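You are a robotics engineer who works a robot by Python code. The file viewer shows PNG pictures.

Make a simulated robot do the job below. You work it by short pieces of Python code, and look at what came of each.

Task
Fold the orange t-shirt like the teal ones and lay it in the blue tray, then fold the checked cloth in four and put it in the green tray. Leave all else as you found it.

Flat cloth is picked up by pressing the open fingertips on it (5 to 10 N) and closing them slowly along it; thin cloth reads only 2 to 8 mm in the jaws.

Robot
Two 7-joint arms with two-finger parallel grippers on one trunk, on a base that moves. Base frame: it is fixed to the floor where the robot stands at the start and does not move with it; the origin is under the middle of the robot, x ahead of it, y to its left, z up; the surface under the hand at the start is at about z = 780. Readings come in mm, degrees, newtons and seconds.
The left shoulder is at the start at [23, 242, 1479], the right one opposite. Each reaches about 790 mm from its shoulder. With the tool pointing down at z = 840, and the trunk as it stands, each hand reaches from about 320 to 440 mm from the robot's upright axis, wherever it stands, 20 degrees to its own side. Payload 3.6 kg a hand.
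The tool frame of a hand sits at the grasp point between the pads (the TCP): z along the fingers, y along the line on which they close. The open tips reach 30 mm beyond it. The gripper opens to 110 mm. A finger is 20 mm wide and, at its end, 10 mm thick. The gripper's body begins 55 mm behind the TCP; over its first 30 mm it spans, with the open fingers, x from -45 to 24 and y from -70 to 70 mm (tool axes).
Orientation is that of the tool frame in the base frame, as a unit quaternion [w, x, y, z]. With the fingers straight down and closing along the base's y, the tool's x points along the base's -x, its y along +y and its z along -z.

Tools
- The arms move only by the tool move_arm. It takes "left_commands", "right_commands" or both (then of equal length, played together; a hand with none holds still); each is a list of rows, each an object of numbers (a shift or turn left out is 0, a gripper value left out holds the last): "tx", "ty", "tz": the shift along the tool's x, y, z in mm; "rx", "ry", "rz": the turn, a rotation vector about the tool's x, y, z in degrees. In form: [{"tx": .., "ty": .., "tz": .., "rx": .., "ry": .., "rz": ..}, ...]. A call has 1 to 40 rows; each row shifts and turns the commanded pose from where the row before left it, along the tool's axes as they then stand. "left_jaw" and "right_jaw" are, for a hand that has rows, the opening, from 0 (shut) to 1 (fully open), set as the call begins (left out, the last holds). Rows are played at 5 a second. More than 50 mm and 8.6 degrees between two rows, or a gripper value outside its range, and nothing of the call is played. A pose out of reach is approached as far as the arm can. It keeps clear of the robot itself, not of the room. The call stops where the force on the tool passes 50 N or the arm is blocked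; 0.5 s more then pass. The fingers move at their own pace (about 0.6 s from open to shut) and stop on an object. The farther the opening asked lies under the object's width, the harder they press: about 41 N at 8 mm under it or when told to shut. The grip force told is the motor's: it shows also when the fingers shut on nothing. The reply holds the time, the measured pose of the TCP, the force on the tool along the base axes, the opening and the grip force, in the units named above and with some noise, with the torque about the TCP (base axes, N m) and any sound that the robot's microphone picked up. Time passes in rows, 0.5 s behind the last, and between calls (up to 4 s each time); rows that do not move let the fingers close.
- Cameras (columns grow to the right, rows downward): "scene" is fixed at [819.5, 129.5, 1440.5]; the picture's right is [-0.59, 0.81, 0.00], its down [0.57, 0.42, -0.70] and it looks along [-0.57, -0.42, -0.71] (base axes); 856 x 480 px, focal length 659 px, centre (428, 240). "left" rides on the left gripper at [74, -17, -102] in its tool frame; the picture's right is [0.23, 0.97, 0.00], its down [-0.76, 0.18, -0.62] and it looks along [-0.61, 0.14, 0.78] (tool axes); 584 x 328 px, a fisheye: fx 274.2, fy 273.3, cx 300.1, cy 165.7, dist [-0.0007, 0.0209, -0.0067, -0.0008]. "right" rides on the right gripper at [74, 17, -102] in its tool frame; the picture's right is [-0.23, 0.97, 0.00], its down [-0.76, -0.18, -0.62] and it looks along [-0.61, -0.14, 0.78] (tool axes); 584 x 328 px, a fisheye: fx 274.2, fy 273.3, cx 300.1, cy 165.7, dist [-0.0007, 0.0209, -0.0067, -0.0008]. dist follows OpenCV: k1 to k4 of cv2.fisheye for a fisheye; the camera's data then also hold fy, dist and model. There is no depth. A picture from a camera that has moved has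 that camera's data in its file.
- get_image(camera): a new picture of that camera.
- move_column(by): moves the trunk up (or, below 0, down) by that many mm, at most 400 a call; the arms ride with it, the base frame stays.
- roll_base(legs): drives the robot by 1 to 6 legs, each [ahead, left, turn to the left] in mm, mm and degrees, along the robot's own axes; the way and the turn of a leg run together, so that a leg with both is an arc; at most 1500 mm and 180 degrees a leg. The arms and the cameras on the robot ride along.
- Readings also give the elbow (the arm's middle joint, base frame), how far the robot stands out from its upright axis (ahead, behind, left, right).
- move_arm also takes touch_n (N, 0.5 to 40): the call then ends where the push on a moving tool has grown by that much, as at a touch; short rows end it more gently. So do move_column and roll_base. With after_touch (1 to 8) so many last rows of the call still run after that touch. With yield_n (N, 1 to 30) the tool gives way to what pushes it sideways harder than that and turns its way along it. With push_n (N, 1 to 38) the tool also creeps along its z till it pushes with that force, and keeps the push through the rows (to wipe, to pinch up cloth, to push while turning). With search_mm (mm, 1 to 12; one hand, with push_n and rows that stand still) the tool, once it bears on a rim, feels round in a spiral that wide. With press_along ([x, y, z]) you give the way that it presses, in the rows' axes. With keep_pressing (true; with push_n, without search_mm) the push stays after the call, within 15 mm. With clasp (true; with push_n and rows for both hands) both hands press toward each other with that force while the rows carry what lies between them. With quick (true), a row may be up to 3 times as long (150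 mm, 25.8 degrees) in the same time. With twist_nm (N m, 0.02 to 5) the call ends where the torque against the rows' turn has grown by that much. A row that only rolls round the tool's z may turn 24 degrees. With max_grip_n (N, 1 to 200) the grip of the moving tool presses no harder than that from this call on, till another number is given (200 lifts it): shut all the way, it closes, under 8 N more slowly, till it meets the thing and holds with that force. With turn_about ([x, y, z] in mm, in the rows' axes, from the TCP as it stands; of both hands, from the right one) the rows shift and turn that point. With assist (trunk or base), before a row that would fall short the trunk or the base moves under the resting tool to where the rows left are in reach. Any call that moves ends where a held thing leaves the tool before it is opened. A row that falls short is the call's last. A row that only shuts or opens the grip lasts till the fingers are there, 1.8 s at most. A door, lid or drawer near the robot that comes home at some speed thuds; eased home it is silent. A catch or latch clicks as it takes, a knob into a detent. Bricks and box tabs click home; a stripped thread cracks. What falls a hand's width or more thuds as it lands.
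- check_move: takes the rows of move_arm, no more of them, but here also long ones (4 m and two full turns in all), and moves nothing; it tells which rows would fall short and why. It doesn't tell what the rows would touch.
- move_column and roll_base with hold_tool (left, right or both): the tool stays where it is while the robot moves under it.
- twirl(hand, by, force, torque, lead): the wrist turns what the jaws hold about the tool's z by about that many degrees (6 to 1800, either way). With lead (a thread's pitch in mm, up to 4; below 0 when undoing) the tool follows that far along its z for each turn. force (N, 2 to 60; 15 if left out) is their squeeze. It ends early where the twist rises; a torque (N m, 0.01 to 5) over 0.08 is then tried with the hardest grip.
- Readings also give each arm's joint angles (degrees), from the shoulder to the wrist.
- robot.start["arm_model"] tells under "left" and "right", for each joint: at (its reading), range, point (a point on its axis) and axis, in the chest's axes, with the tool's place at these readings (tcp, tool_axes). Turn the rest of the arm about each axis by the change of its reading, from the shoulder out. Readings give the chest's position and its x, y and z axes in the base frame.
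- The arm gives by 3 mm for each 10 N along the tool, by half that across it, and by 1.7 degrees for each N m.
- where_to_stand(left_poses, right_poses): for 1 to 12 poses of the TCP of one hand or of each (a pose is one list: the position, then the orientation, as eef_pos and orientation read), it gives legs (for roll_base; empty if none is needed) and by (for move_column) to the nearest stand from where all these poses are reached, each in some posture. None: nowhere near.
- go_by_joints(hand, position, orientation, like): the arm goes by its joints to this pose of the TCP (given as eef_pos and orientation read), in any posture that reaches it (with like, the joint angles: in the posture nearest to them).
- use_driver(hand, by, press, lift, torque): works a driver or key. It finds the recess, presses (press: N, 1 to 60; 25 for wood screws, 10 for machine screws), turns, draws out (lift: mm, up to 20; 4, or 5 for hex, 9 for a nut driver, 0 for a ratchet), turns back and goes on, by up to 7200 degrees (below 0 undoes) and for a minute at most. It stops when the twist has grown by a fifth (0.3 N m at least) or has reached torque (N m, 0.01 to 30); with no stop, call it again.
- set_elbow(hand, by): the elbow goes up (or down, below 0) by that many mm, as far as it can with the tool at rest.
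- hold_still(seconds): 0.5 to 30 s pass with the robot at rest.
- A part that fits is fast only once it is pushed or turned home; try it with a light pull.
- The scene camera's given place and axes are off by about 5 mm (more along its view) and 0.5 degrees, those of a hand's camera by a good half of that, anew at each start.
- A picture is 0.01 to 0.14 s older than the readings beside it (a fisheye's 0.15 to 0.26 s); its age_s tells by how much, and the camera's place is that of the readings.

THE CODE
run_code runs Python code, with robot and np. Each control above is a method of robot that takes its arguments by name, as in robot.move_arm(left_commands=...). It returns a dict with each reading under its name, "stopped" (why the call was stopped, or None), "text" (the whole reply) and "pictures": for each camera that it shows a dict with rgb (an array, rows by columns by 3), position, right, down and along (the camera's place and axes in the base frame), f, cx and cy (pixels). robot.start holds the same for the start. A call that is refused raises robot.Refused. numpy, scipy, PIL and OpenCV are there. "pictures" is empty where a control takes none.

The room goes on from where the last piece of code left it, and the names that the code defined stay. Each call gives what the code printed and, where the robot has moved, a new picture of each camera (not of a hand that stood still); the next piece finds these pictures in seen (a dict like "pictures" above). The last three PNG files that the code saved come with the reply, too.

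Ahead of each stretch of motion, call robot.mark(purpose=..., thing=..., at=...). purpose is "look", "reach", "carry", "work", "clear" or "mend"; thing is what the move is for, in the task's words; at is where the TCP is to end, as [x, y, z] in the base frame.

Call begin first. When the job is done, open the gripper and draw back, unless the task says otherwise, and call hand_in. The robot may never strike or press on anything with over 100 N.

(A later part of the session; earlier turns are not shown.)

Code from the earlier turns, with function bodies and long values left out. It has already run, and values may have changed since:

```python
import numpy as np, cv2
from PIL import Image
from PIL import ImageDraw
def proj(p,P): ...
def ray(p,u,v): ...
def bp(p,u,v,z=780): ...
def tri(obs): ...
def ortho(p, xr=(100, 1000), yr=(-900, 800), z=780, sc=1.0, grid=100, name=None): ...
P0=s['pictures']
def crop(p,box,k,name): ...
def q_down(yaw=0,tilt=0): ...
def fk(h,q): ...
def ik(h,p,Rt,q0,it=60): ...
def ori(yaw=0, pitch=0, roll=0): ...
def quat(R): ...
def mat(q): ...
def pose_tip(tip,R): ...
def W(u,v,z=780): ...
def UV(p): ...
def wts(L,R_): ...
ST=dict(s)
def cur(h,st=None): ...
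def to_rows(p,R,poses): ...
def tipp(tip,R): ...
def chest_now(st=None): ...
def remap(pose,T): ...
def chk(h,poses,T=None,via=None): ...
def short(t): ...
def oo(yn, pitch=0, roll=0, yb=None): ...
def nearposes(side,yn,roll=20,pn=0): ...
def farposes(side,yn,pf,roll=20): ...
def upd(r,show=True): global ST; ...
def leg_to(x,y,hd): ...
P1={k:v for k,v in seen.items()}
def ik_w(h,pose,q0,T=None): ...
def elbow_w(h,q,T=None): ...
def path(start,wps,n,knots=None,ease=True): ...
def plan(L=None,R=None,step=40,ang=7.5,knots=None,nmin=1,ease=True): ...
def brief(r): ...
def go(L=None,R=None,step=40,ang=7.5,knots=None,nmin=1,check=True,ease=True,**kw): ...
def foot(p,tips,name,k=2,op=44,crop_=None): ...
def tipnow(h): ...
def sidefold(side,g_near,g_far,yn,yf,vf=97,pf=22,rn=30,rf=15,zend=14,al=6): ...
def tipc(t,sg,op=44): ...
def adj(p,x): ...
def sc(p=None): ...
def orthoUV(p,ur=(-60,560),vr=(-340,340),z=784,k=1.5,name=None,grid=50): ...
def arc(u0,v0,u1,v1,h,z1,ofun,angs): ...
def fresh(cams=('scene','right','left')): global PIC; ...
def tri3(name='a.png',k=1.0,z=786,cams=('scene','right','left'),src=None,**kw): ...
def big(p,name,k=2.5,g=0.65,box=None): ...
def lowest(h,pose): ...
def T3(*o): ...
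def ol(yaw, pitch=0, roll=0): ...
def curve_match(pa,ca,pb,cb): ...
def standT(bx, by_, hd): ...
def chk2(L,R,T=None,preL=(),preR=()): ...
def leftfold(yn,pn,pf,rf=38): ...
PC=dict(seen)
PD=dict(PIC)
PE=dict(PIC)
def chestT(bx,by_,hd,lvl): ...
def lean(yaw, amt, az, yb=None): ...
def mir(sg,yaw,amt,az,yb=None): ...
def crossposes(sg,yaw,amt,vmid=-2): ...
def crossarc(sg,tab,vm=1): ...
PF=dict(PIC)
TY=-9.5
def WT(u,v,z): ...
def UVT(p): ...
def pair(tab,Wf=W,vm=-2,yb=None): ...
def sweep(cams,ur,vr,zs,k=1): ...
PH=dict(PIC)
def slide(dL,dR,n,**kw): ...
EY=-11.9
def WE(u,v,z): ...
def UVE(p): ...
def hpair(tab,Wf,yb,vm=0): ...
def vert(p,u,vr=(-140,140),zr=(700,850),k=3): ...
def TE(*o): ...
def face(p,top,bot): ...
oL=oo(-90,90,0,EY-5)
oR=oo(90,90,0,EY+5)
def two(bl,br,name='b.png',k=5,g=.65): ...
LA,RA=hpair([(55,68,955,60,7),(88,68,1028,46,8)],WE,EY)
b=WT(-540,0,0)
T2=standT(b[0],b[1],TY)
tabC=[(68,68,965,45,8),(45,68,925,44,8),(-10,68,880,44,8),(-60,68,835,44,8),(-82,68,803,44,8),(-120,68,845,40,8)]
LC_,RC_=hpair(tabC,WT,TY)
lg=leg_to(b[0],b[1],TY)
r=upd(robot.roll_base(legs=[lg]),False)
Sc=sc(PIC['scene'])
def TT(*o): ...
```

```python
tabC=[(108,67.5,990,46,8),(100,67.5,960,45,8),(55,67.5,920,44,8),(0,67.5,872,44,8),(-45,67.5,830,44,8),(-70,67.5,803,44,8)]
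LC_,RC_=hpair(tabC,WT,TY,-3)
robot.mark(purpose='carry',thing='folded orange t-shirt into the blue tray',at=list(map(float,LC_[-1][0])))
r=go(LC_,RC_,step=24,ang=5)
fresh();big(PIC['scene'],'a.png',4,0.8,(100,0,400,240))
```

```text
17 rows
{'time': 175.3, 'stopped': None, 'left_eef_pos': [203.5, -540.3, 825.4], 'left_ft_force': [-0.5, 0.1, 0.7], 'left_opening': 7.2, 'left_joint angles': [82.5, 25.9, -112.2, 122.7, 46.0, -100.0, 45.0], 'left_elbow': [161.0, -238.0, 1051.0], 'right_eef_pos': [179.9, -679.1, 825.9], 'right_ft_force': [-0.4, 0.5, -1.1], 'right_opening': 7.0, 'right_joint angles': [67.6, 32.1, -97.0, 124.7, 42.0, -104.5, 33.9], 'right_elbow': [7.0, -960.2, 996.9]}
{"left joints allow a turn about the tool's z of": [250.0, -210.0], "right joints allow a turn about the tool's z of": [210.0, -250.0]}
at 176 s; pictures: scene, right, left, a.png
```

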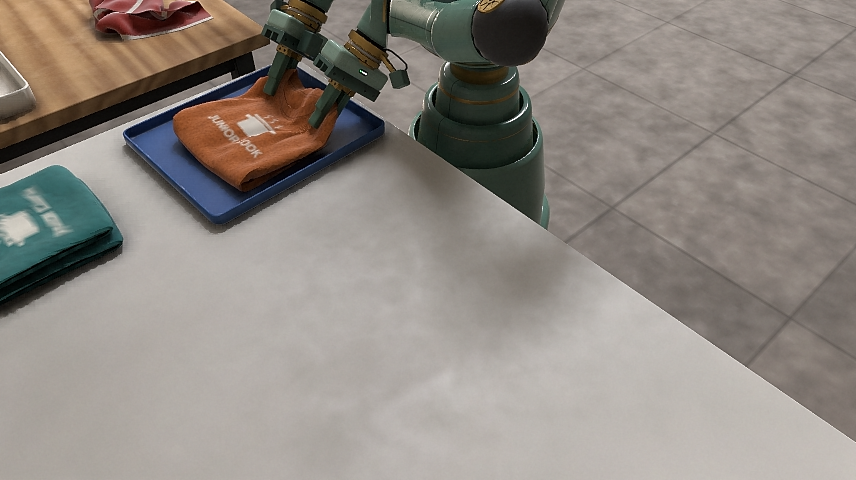

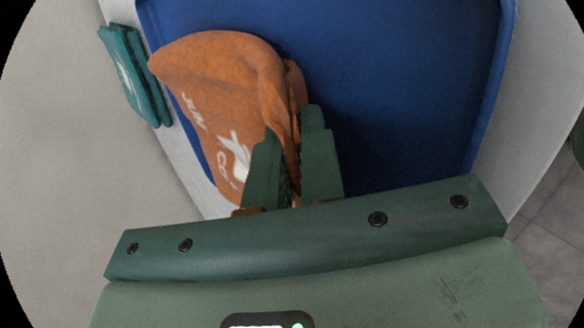

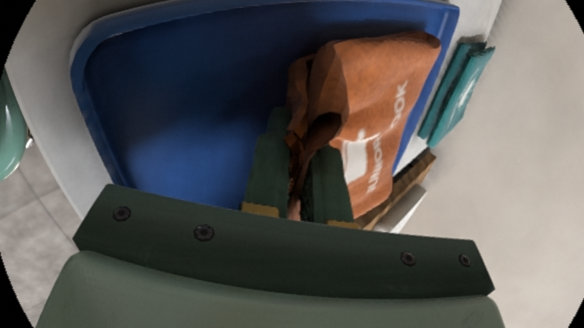

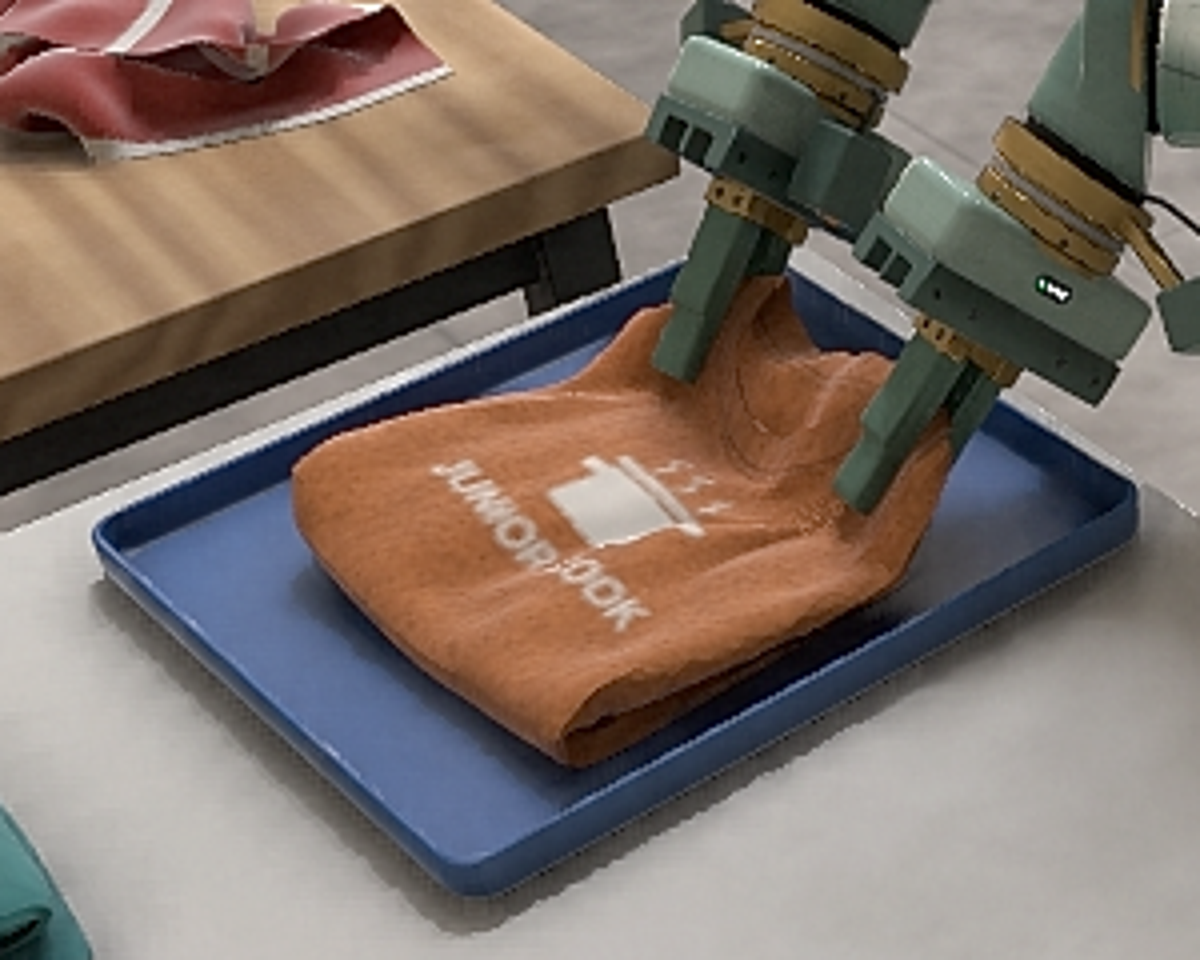

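```python
tabD=[(-73,68,805,44,8),(-105,72,810,44,8),(-135,76,832,42,8),(-150,80,880,36,8)]
LC_,RC_=hpair(tabD,WT,TY,-3)
robot.mark(purpose='clear',thing='orange t-shirt in the blue tray',at=list(map(float,LC_[-1][0])))
print(chk2(LC_,RC_),[round(lowest('left',p)) for p in LC_])
r=go(LC_,RC_,step=20,ang=5,knots=[0,.22,.5,.74,1],nmin=12,left_jaw=26/110,right_jaw=26/110)
fresh();big(PIC['scene'],'a.png',4,0.8,(100,0,400,240))
```

```text
r r4 (1 is at the shoulder) 6.0 [818, 823, 848, 908]
Traceback (most recent call last):
  File "code83", line 6, in <module>
    r=go(LC_,RC_,step=20,ang=5,knots=[0,.22,.5,.74,1],nmin=12,left_jaw=26/110,right_jaw=26/110)
  File "code14", line 35, in go
    if 'fall short' in t: raise RuntimeError(t)
                          ^^^^^^^^^^^^^^^^^^^^^
RuntimeError: right hand would fall short: row 12 (row 12: joint 4 at its end (1 is at the shoulder); short by 7.0 mm and 1.0 degrees; the last pose is in reach with the trunk moved by 50.0 mm; with assist the robot looks for a place from which the rows are in reach)
at 176 s; pictures: scene
```

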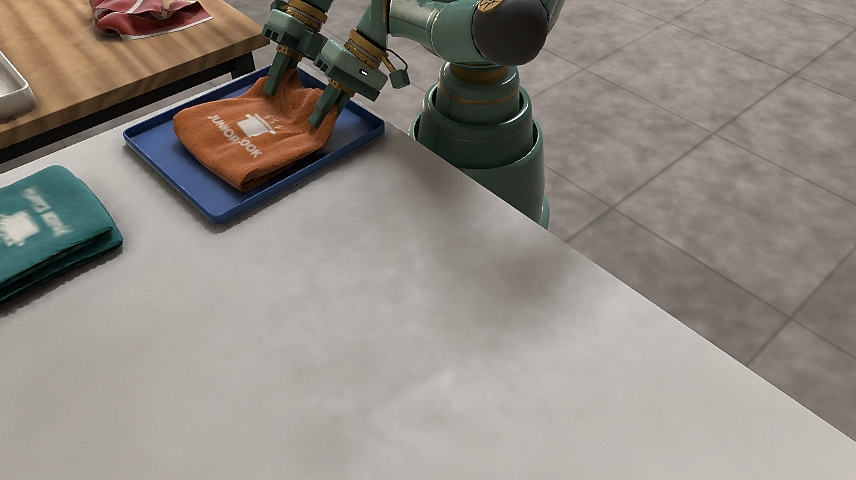

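```python
tabD=[(-73,68,805,44,8),(-105,72,810,44,8),(-135,76,832,40,8),(-140,80,885,22,8)]
LC_,RC_=hpair(tabD,WT,TY,-3)
print(chk2(LC_,RC_))
r=go(LC_,RC_,step=20,ang=6,knots=[0,.2,.46,.68,1],nmin=12,left_jaw=26/110,right_jaw=26/110)
fresh();big(PIC['scene'],'a.png',4,0.8,(100,0,400,240))
```

```text
OK
12 rows
{'time': 181.6, 'stopped': None, 'left_eef_pos': [145.5, -520.2, 911.9], 'left_ft_force': [-0.8, 0.2, -0.7], 'left_opening': 26.4, 'left_joint angles': [92.8, 29.1, -97.1, 134.5, 90.9, -109.2, 43.3], 'left_elbow': [172.1, -225.1, 1109.9], 'right_eef_pos': [118.8, -681.8, 912.2], 'right_ft_force': [-0.3, -0.2, -1.1], 'right_opening': 26.0, 'right_joint angles': [77.0, 32.5, -82.1, 136.6, 95.2, -126.4, 43.9], 'right_elbow': [31.1, -965.0, 1044.1]}
{"left joints allow a turn about the tool's z of": [210.0, -120.0], "right joints allow a turn about the tool's z of": [130.0, -220.0]}
at 182 s; pictures: scene, right, left, a.png
```

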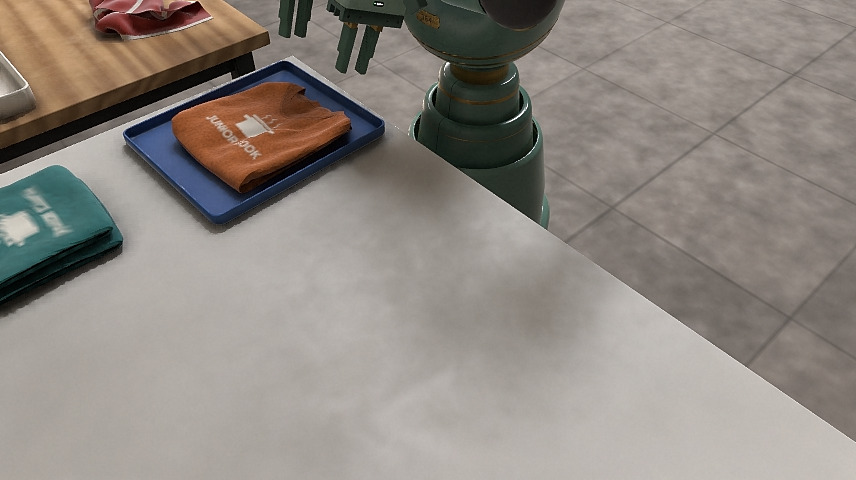

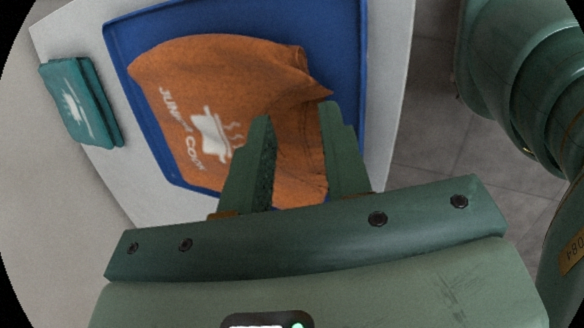

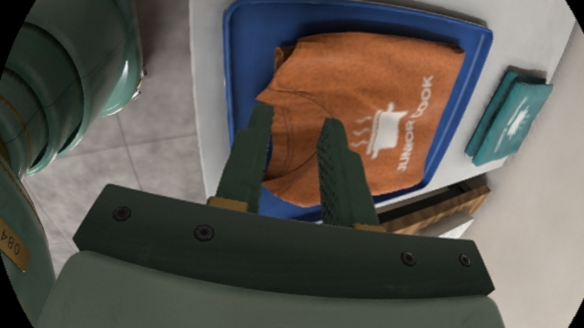

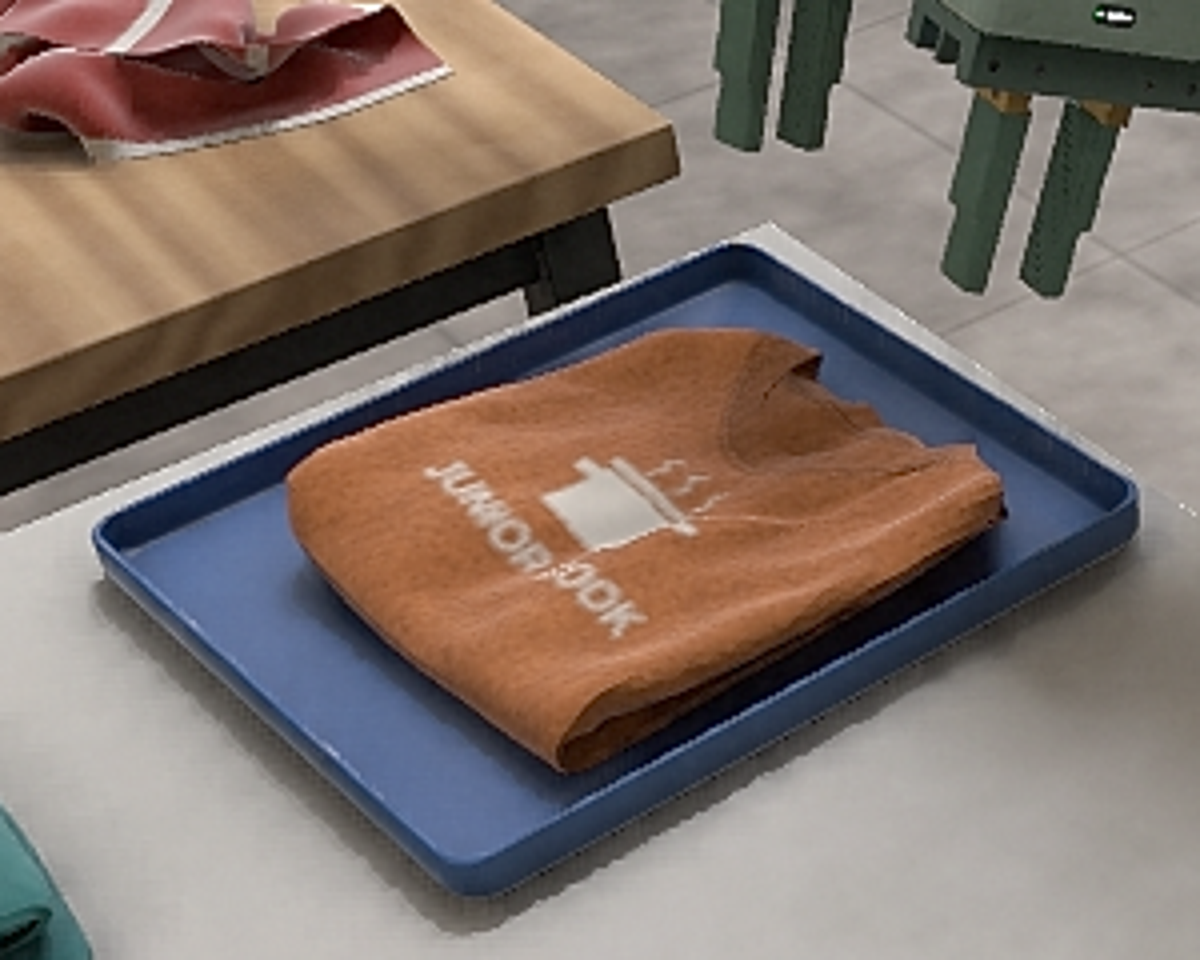

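```python
PK=dict(PIC);Sc=sc(PIC['scene'])
print('fold L',TT((Sc,241,191),(PIC['left'],464,52)),'fold R',TT((Sc,173,119),(PIC['right'],128,68)))
print('neck L',TT((Sc,343.5,111),(PIC['left'],256,98)),'neck R',TT((Sc,305.5,88.5),(PIC['right'],333,93)))
print('pot',TT((Sc,248.5,137.5),(PIC['left'],396,115)),TT((Sc,235.5,124.5),(PIC['right'],190,116)))
ims=[ortho(p,xr=(250,750),yr=(200,700),z=782,sc=1.1,grid=50) for p in (P0['left'],P1['left'],PC['left'],PD['right'],PE['right'],PH['right'])]
o=Image.new('RGB',(550*3,550*2))
for i,m in enumerate(ims): o.paste(m,((i%3)*550,(i//3)*550))
o.save('a.png')
```

```text
fold L (array([ 98., 105.]), 802, array([3.5, 3.5])) fold R (array([ 90., -95.]), 825, array([2.5, 2.5]))
neck L (array([-144.,   49.]), 797, array([0.5, 0.5])) neck R (array([-137.,  -56.]), 796, array([3.9, 3.9]))
pot (array([19., 14.]), 804, array([3., 3.])) (array([ 22., -27.]), 815, array([3.9, 3.9]))
at 182 s; pictures: a.png
```

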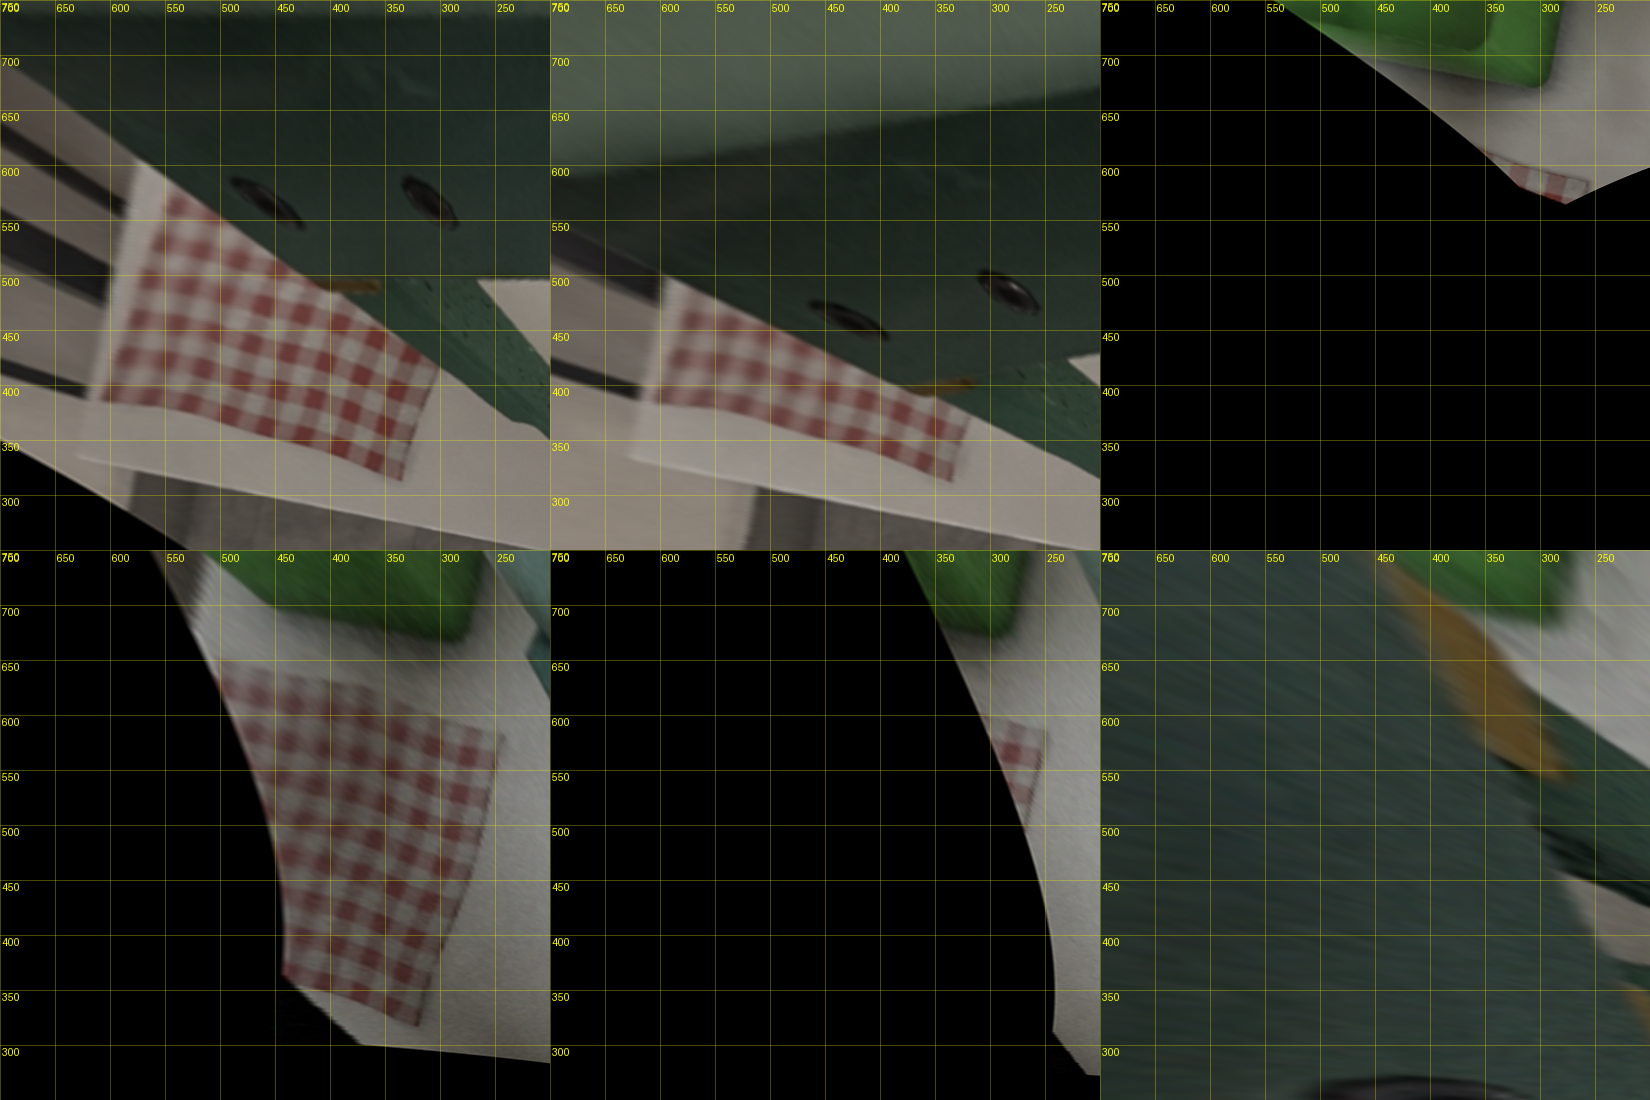

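```python
CC=np.array([485.,431]);CY=-15.3
def setC():
    global CU,CV
    CU=np.array([np.cos(np.radians(CY)),np.sin(np.radians(CY))]);CV=np.array([-CU[1],CU[0]])
setC()
def WC(u,v,z): return np.r_[CC+u*CU+v*CV,z]
def UVC(p): d=np.array(p[:2])-CC;return np.array([d@CU,d@CV])
def fold1(dirn,pn,pf,yn=0):
    if dirn>0: tab=[(0,70,0),(0,0,0),(-50,80,0),(-100,137,-10),(-30,70,-28),(32,14,-40),(70,40,-35)]
    else: tab=[(0,70,0),(0,0,0),(0,80,0),(0,137,10),(-70,70,28),(-132,14,40),(-170,40,35)]
    N=[tipp(WC(-120,v,782+h),oo(yn,pn,rl,CY)) for v,h,rl in tab]
    F=[tipp(WC(120,v,782+h),oo(0,pf if i>1 else 10,rl,CY)) for i,(v,h,rl) in enumerate(tab)]
    return N,F
c0,R0=chest_now()
for su,sv,hd in[(-440,-70,18),(-460,-90,22),(-470,-130,25),(-450,-110,15),(-480,-60,10)]:
    b=WC(su,sv,0);T=standT(b[0],b[1],CY+hd);print((su,sv,hd),b[:2].round(0))
    for dirn in(1,-1):
        for pn in (-8,0):
            N,F=fold1(dirn,pn,18)
            preR=[remap(tipp(WC(60,-120,900),oo(45,15,0,CY)),T)];preL=[remap(tipp(WC(-90,90,880),oo(-45,0,0,CY)),T)]
            print('    ',dirn,pn,chk2(N,F,T,preL,preR))
```

```text
(-440, -70, 18) [ 42. 480.]
     1 -8 OK
     1 0 OK
     -1 -8 l r6 (1 is at the shoulder) 9.0
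     -1 0 l r6 (1 is at the shoulder) 7.0
(-460, -90, 22) [ 18. 466.]
     1 -8 OK
     1 0 OK
     -1 -8 l r6 (1 is at the shoulder) 18.0
     -1 0 l r6 (1 is at the shoulder) 9.0
(-470, -130, 25) [ -3. 430.]
     1 -8 r r7 the arm is stretched 17.0
     1 0 r r7 the arm is stretched 17.0
     -1 -8 l r6 (1 is at the shoulder) 4.0
     -1 0 l r7 (1 is at the shoulder) 84.0
(-450, -110, 15) [ 22. 444.]
     1 -8 r r7 (1 is at the shoulder) 33.0
     1 0 r r7 (1 is at the shoulder) 33.0
     -1 -8 l r7 (1 is at the shoulder) 52.0
     -1 0 l r7 (1 is at the shoulder) 50.0
(-480, -60, 10) [  6. 500.]
     1 -8 r r7 (1 is at the shoulder) 35.0
     1 0 r r7 (1 is at the shoulder) 35.0
     -1 -8 l r7 (1 is at the shoulder) 74.0
     -1 0 l r7 (1 is at the shoulder) 68.0
at 182 s; pictures: scene
```

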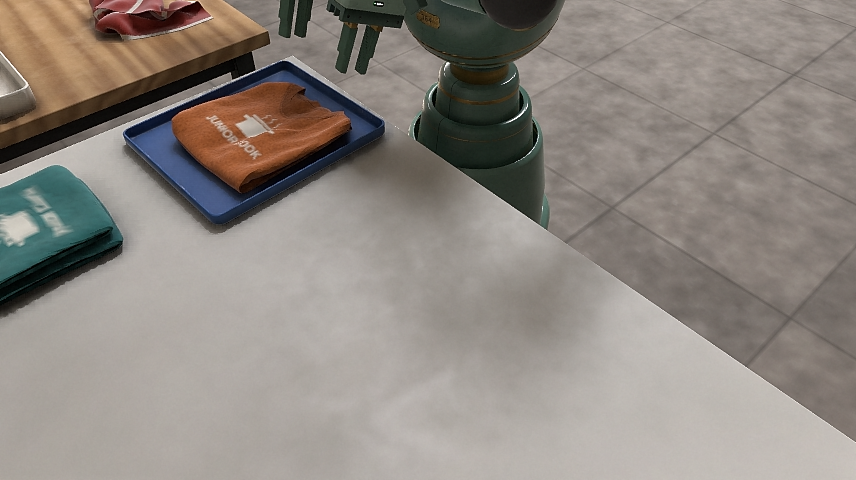

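```python
def view(p,look,f=330,w=560,h=420):
    a=np.array(look,float)-p['position'];a/=np.linalg.norm(a);r_=np.cross(a,[0,0,1]);r_/=np.linalg.norm(r_);d_=np.cross(a,r_)
    X,Y=np.meshgrid((np.arange(w)-w/2)/f,(np.arange(h)-h/2)/f)
    uv=proj(p,p['position']+1000*(a+X[...,None]*r_+Y[...,None]*d_)).astype(np.float32)
    im=(((cv2.remap(p['rgb'],uv[...,0],uv[...,1],cv2.INTER_CUBIC)/255.)**.7)*255).astype(np.uint8)
    return dict(rgb=im,position=p['position'],right=r_,down=d_,along=a,f=f,cx=w/2,cy=h/2)
VV=[view(p,[650,800,780],f=520) for p in (P0['left'],P1['left'],PF['right'],PH['right'],PD['left'],PE['left'])]
o=Image.new('RGB',(560*3,420*2))
for i,m in enumerate(VV): o.paste(Image.fromarray(m['rgb']),((i%3)*560,(i//3)*420))
o.save('a.png')
```

```text
at 182 s; pictures: a.png
```

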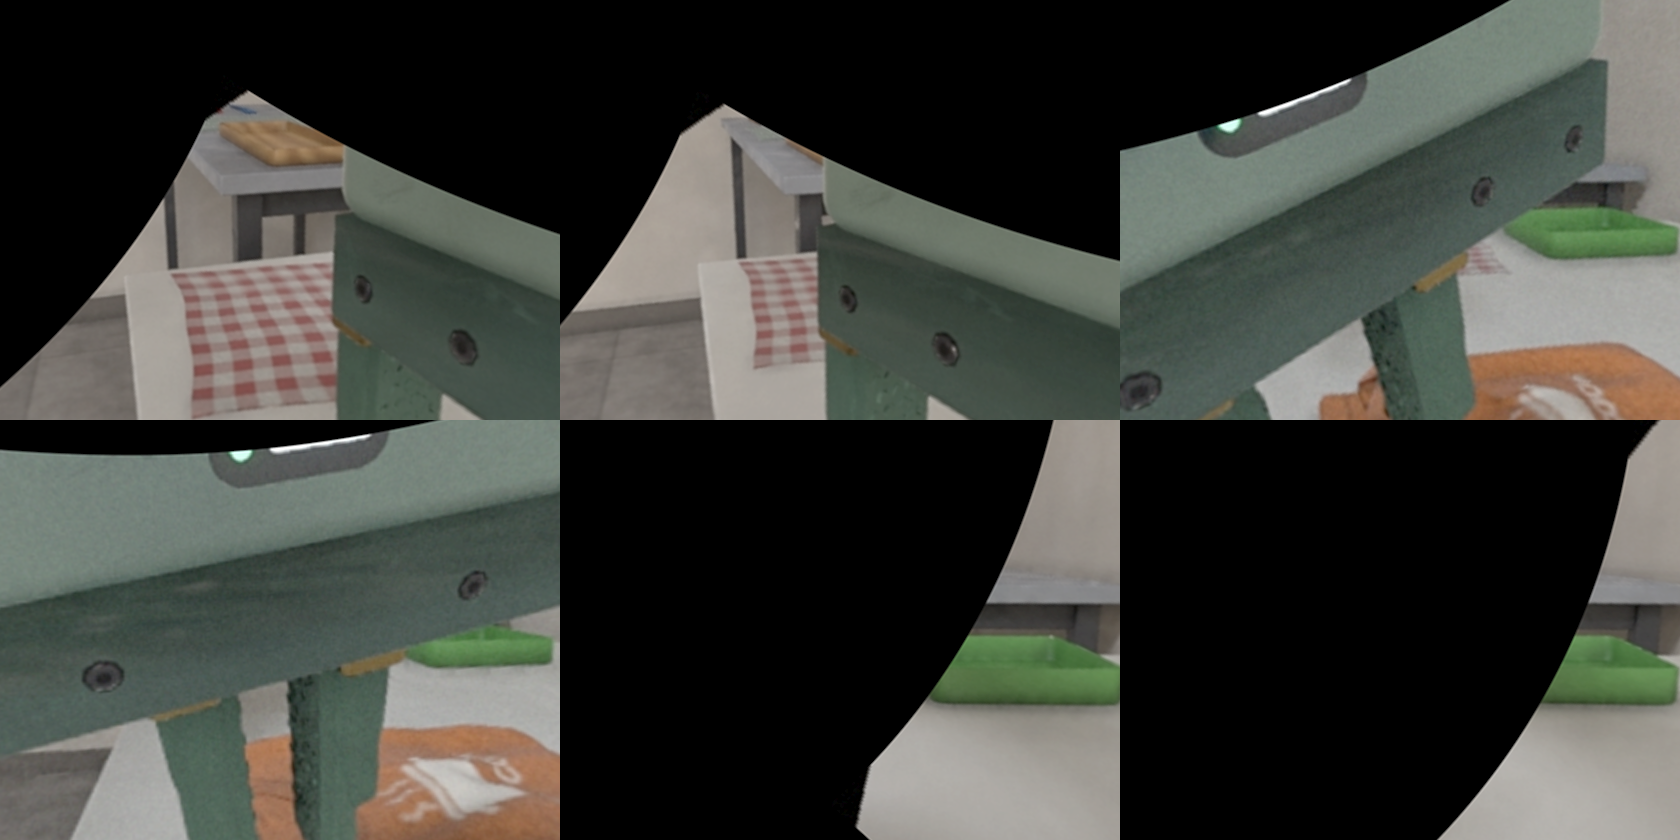

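```python
for z in(820,850,880,910): print(z,bp(VV[0],222,177,z).round(0),bp(VV[1],783-560,179,z).round(0),'| far corner',bp(VV[2],1645-1120,170,z).round(0))
print(tri([(VV[0],222,177),(VV[1],783-560,179)]))
print('far corner',tri([(VV[2],1645-1120,170),(PC['left'],488,257)]))
print('tray rim near-right',tri([(VV[2],1545-1120,238),(PC['left'],511,121)]),'far-right',tri([(VV[2],1676-1120,233),(PC['left'],421,211)]),'far-left',tri([(VV[2],1600-1120,209),(PC['left'],497,224)]))
```

```text
820 [599. 938. 820.] [595. 954. 820.] | far corner [1695. 1132.  820.]
850 [543. 808. 850.] [537. 810. 850.] | far corner [1379.  822.  850.]
880 [488. 678. 880.] [479. 666. 880.] | far corner [1063.  511.  880.]
910 [433. 548. 910.] [420. 523. 910.] | far corner [747. 201. 910.]
(array([473.41906874, 648.20356599, 885.35502477]), [np.float64(2.507600929453463), np.float64(2.507600929453317)])
far corner (array([889.16124705, 370.41897029, 888.0541507 ]), [np.float64(22.525677098967886), np.float64(22.525677098968004)])
tray rim near-right (array([668.59767667, 275.27954561, 815.7384752 ]), [np.float64(6.56042886878784), np.float64(6.5604288687879055)]) far-right (array([897.49616778, 285.2344021 , 803.46815556]), [np.float64(3.787888845372977), np.float64(3.7878888453727746)]) far-left (array([888.00611578, 432.9249679 , 821.78964125]), [np.float64(0.13288487655563447), np.float64(0.1328848765555047)])
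at 182 s; pictures: none, as the robot has not moved
```

```python
b=WC(-447,-74,0);STAND4=(float(b[0]),float(b[1]),CY+19);T=standT(*STAND4);print(STAND4)
hN=tipp(WC(-100,5,885),oo(0,-6,0,CY));hF=tipp(WC(115,-5,905),oo(0,14,0,CY))
Lw=[remap(tipp(WC(-85,45,888),oo(-35,8,0,CY)),T),remap(hN,T)];Rw=[remap(tipp(WC(60,-70,905),oo(50,16,0,CY)),T),remap(hF,T)]
N,F=fold1(1,-6,18)
print(chk2(N,F,T,Lw,Rw))
robot.mark(purpose='reach',thing='checked cloth, middle of its near and far edges',at=list(map(float,WC(-120,0,812))))
r=go(Lw,Rw,step=44,ang=8.2,knots=[0,.55,1],left_jaw=40/110,right_jaw=40/110)
lg=leg_to(*STAND4);print(lg)
r=upd(robot.roll_base(legs=[lg]),False);brief(r);print(r['robot x, y, heading'])
```

```text
(34.31622825192667, 477.5740043686446, 3.6999999999999993)
OK
18 rows
{'time': 185.7, 'stopped': None, 'left_eef_pos': [97.8, -625.4, 914.4], 'left_ft_force': [-0.2, -0.5, 0.2], 'left_opening': 40.2, 'left_joint angles': [101.6, 4.7, -99.7, 105.3, 124.6, -97.8, 110.4], 'left_elbow': [181.8, -357.0, 1151.9], 'right_eef_pos': [274.4, -730.3, 934.1], 'right_ft_force': [-0.5, -0.1, -0.6], 'right_opening': 40.0, 'right_joint angles': [90.4, 27.1, -82.6, 96.8, 105.1, -113.9, 124.7], 'right_elbow': [64.0, -942.9, 1104.1]}
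{"left joints allow a turn about the tool's z of": [320.0, -110.0], "right joints allow a turn about the tool's z of": [50.0, -310.0]}
[237.5466907790976, 1022.5378567724777, 12.6]
{'time': 191.2, 'stopped': None, 'left_eef_pos': [390.0, 454.0, 914.9], 'left_ft_force': [-0.3, -0.5, -0.3], 'left_opening': 40.2, 'left_joint angles': [101.6, 4.7, -99.6, 105.2, 124.6, -97.9, 110.3], 'left_elbow': [415.0, 733.9, 1152.9], 'right_eef_pos': [584.6, 389.8, 934.5], 'right_ft_force': [-0.5, -0.4, -0.6], 'right_opening': 40.0, 'right_joint angles': [90.5, 27.0, -82.7, 96.7, 105.2, -114.0, 124.7], 'right_elbow': [425.0, 136.9, 1103.9]}
{}
[33.9, 474.1, 3.5]
at 191 s; pictures: scene, right, left
```

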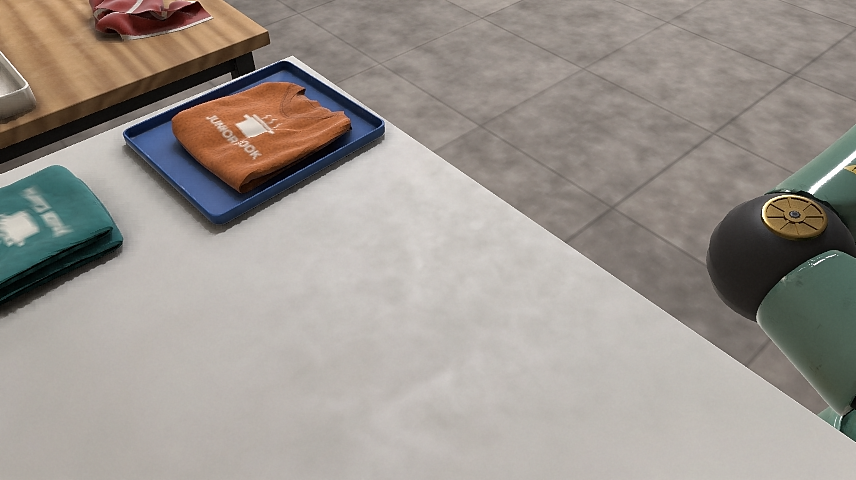

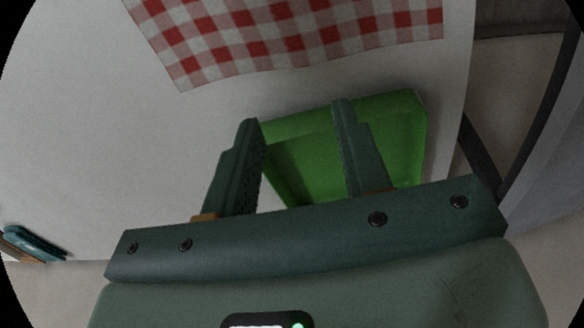

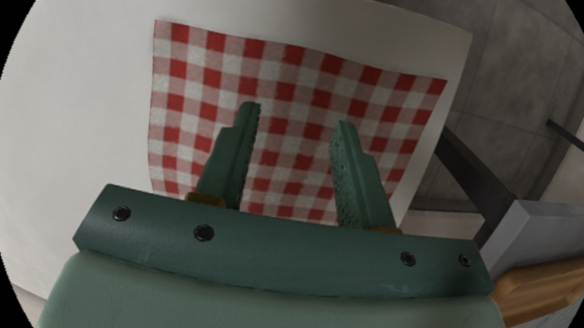

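```python
fresh();PL=dict(PIC)
def orthoF(p,Wf,ur,vr,z=781,k=2,grid=50,g=.7):
    uu=ur[1]-(np.arange(int((ur[1]-ur[0])*k))+.5)/k;vv=vr[1]-(np.arange(int((vr[1]-vr[0])*k))+.5)/k
    A,B=np.meshgrid(uu,vv,indexing='ij');o_=Wf(0,0,z);eu=Wf(1,0,z)-o_;ev=Wf(0,1,z)-o_
    uv=proj(p,o_+A[...,None]*eu+B[...,None]*ev).astype(np.float32)
    im=Image.fromarray((((cv2.remap(p['rgb'],uv[...,0],uv[...,1],cv2.INTER_CUBIC)/255.)**g)*255).astype(np.uint8));d=ImageDraw.Draw(im,'RGBA')
    for x in range(int(np.ceil(ur[0]/grid))*grid,int(ur[1])+1,grid):
        r=(ur[1]-x)*k;d.line([(0,r),(im.width,r)],fill=(0,255,255,70));d.text((2,r+1),str(x),fill='cyan')
    for y in range(int(np.ceil(vr[0]/grid))*grid,int(vr[1])+1,grid):
        c=(vr[1]-y)*k;d.line([(c,0),(c,im.height)],fill=(0,255,255,70));d.text((c+2,2),str(y),fill='cyan')
    return im
def side(ims,name='a.png'):
    o=Image.new('RGB',(sum(i.width for i in ims),max(i.height for i in ims)));x=0
    for i in ims:o.paste(i,(x,0));x+=i.width
    o.save(name)
side([orthoF(PIC[c],WC,(-220,330),(-200,200)) for c in('left','right')])
```

```text
at 191 s; pictures: a.png
```

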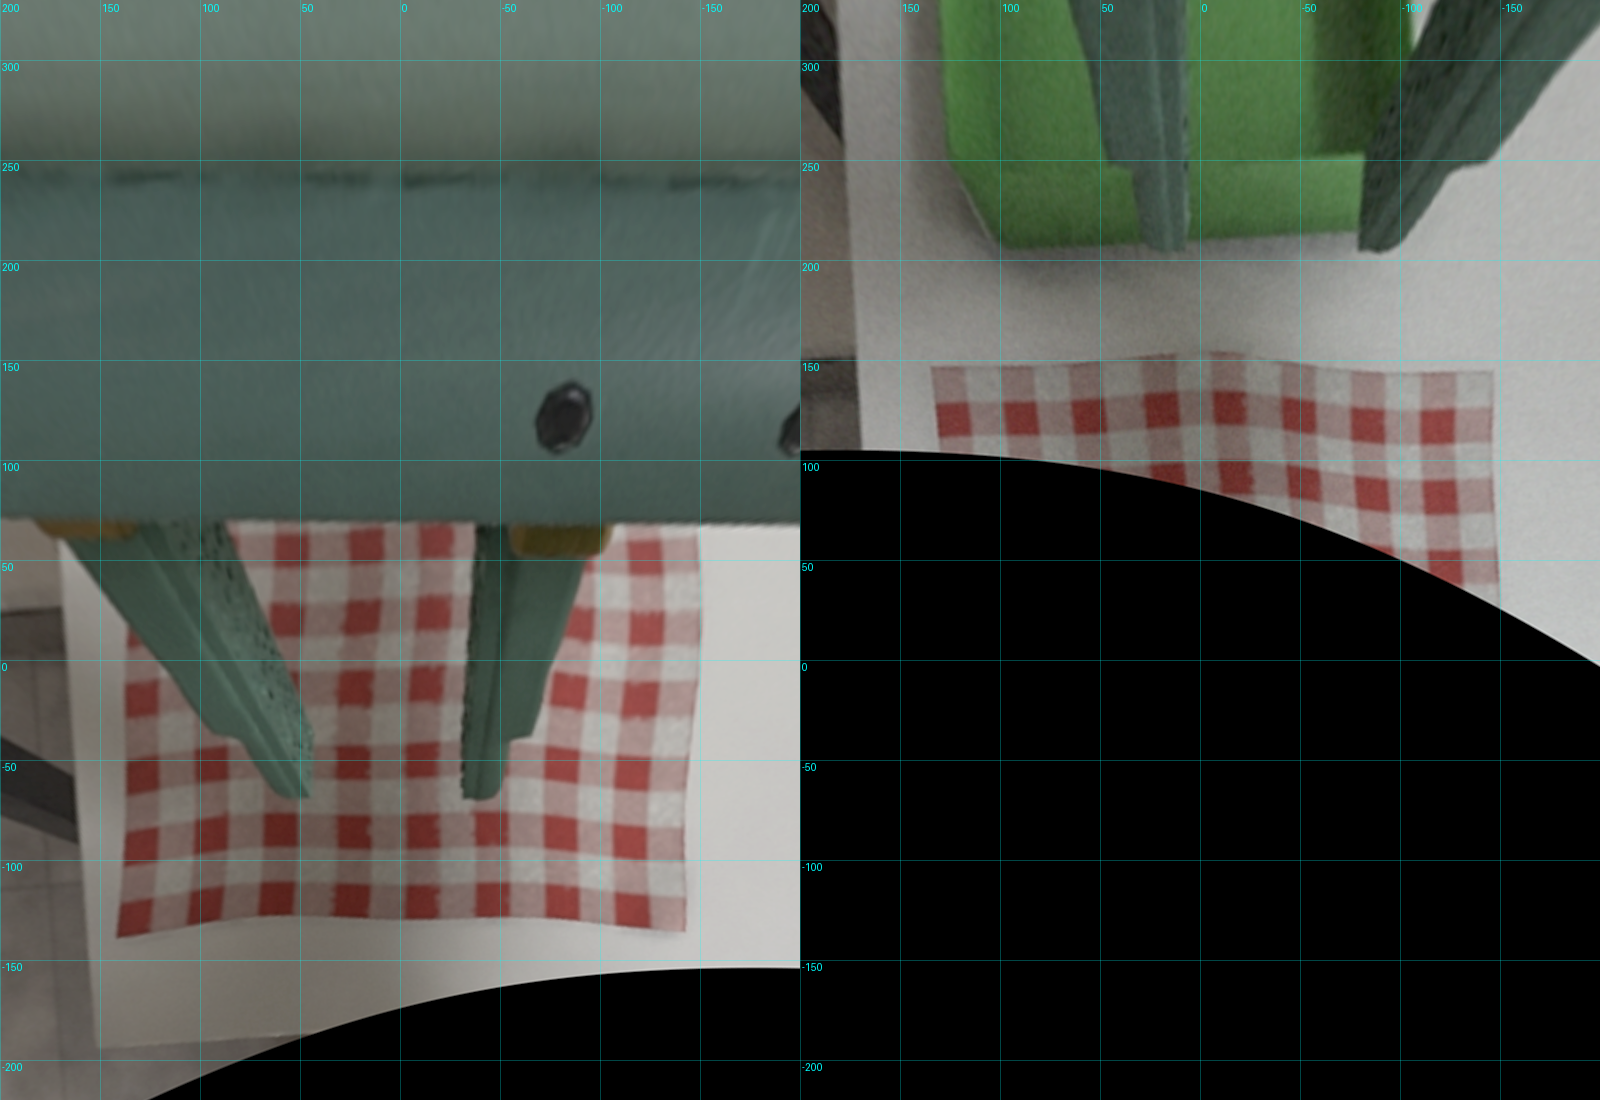

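```python
fresh()
print(PIC.keys())
print(tipnow('left'),tipnow('right'))
```

```text
dict_keys(['scene', 'right', 'left'])
(array([386.91868853, 454.90766291, 885.07246796]), array([[-0.95736826,  0.2699937 , -0.10271038],
       [ 0.26829683,  0.96286106,  0.03025543],
       [ 0.1070646 ,  0.00140872, -0.99425107]])) (array([591.60277354, 387.81613697, 905.39629834]), array([[-9.34231433e-01,  2.69673939e-01,  2.33425785e-01],
       [ 2.61441361e-01,  9.62951401e-01, -6.61287676e-02],
       [-2.42610892e-01, -7.52418345e-04, -9.70123389e-01]]))
at 191 s; pictures: none, as the robot has not moved
```

```python
big(PIC['left'],'l.png',k=2.2);big(PIC['right'],'r.png',k=2.2)
side([orthoF(PIC['left'],WC,(-220,220),(-220,220),k=1.6),orthoF(PIC['right'],WC,(-100,440),(-220,220),k=1.6)],'a.png')
print(ST['text'])
```

```text
time: 191.2
left_eef_pos: [390.0, 454.0, 914.9]
left_orientation: [-0.053, 0.136, 0.989, 0.008]
left_ft_force: [-0.3, -0.5, -0.3]
left_torque: [0.05, -0.02, 0.0]
left_opening: 40.2
left_grip_force: 0.2
left_joint angles: [101.6, 4.7, -99.6, 105.2, 124.6, -97.9, 110.3]
left_elbow: [415.0, 733.9, 1152.9]
right_eef_pos: [584.6, 389.8, 934.5]
right_orientation: [0.121, 0.135, 0.983, -0.017]
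right_ft_force: [-0.5, -0.4, -0.6]
right_torque: [0.03, -0.08, 0.02]
right_opening: 40.0
right_grip_force: 0.1
right_joint angles: [90.5, 27.0, -82.7, 96.7, 105.2, -114.0, 124.7]
right_elbow: [425.0, 136.9, 1103.9]
trunk travel left (down, up): [-267.0, 496.0]
robot x, y, heading: [33.9, 474.1, 3.5]
stands out: [580.0, 310.0, 300.0, 420.0]
chest position: [97.2, 475.2, 1153.8]
chest axes: [[0.982, 0.0603, -0.1789], [-0.0612, 0.9981, 0.0003], [0.1786, 0.0106, 0.9839]]
at 191 s; pictures: l.png, r.png, a.png
```

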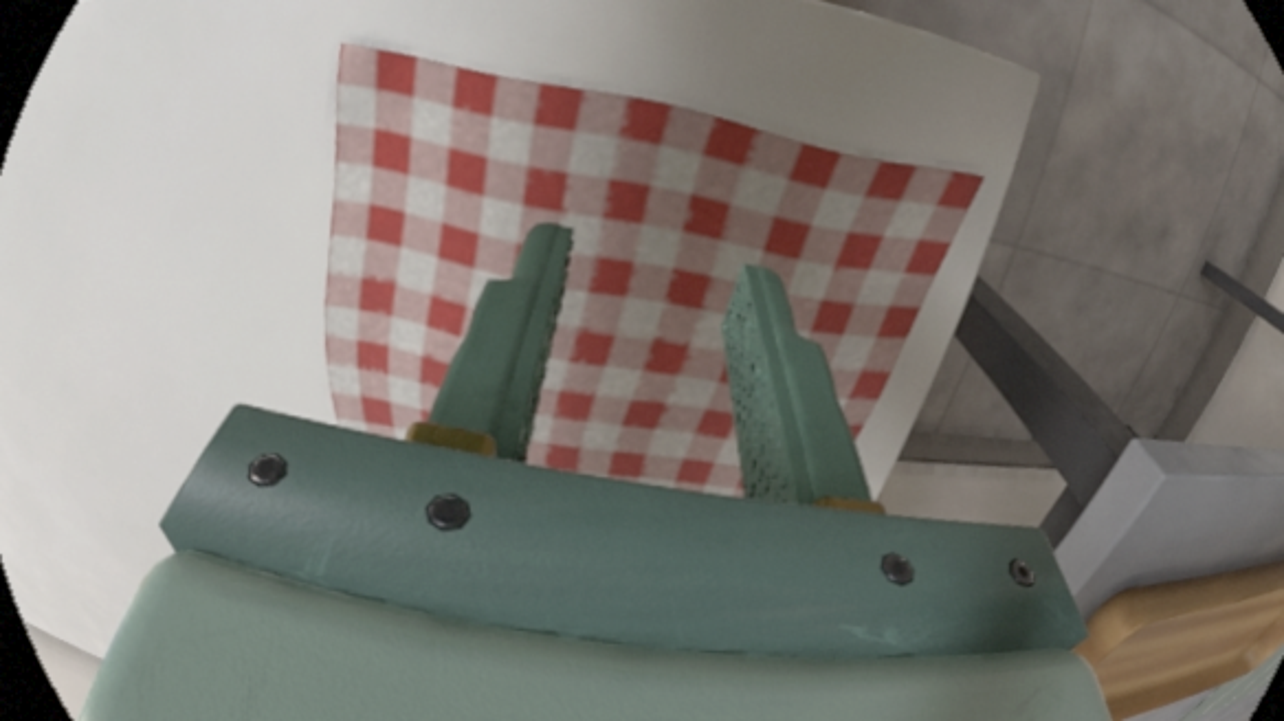

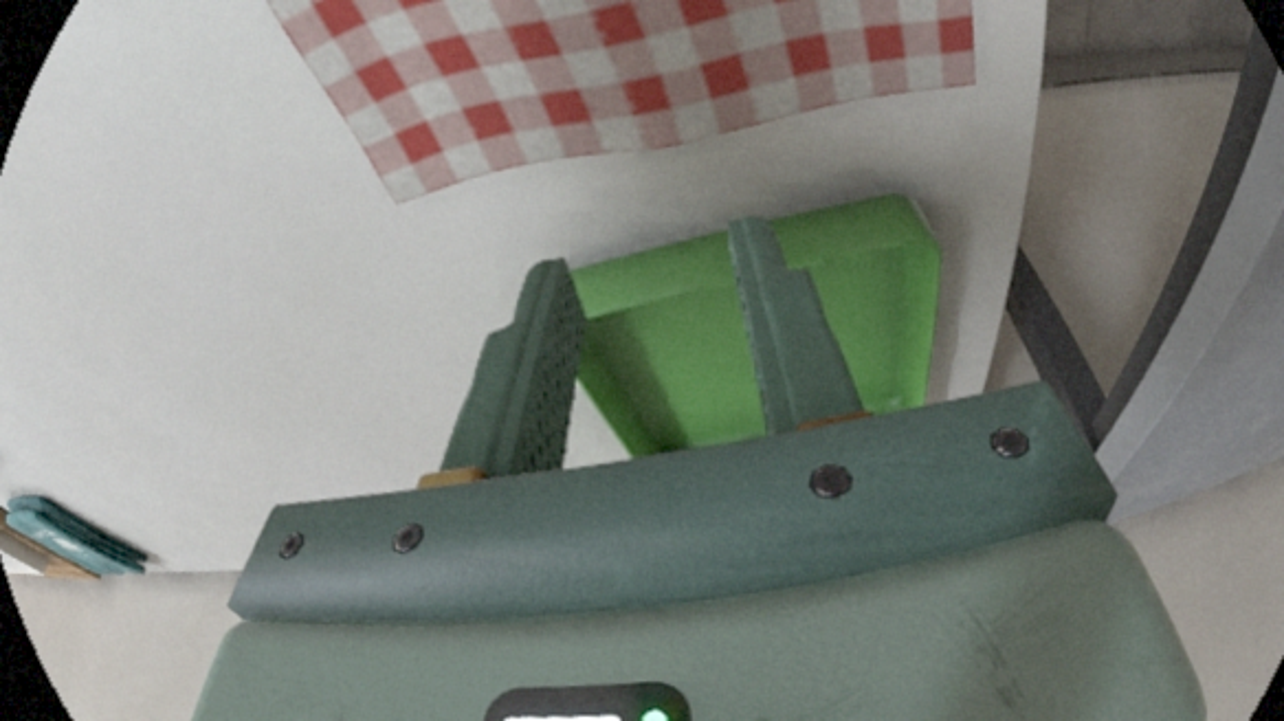

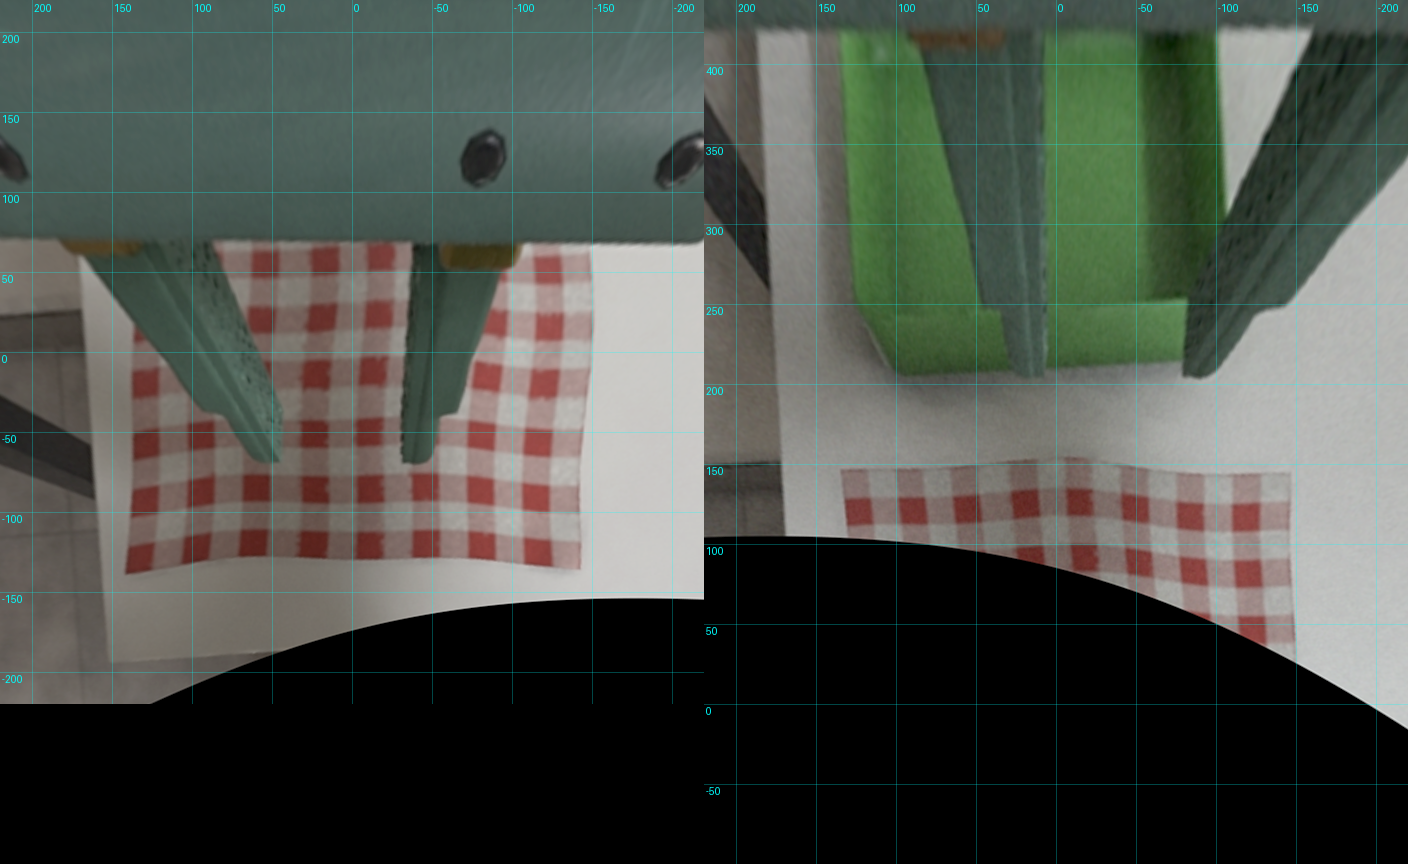

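```python
Nn=tipp(WC(-112,-3,793),oo(0,-6,0,CY));Ff=tipp(WC(134,-5,794),oo(0,10,0,CY))
# check the whole fold first
tab=[(0,0,0),(-50,80,0),(-100,137,-10),(-30,70,-28),(32,14,-40),(70,40,-35)]
N=[tipp(WC(-112,-3+v,782+h),oo(0,-6,rl,CY)) for v,h,rl in tab]
F=[tipp(WC(134,-5+v,782+h),oo(0,18 if i>0 else 10,rl,CY)) for i,(v,h,rl) in enumerate(tab)]
print(chk2([Nn]+N,[Ff]+F))
for pf in (6,10,14):
    F=[tipp(WC(134,-5+v,782+h),oo(0,pf,rl,CY)) for i,(v,h,rl) in enumerate(tab)]
    print(pf,chk2(N,F))
for pn in (-3,0):
    N=[tipp(WC(-112,-3+v,782+h),oo(0,pn,rl,CY)) for v,h,rl in tab]
    F=[tipp(WC(134,-5+v,782+h),oo(0,18 if i>0 else 10,rl,CY)) for i,(v,h,rl) in enumerate(tab)]
    print('pn',pn,chk2(N,F))
```

```text
r r7 (1 is at the shoulder) 21.0
6 r r5 the arm is stretched 27.0
10 r r5 the arm is stretched 17.0
14 r r5 (1 is at the shoulder) 6.0
pn -3 r r6 (1 is at the shoulder) 22.0
pn 0 r r6 (1 is at the shoulder) 22.0
at 191 s; pictures: scene
```

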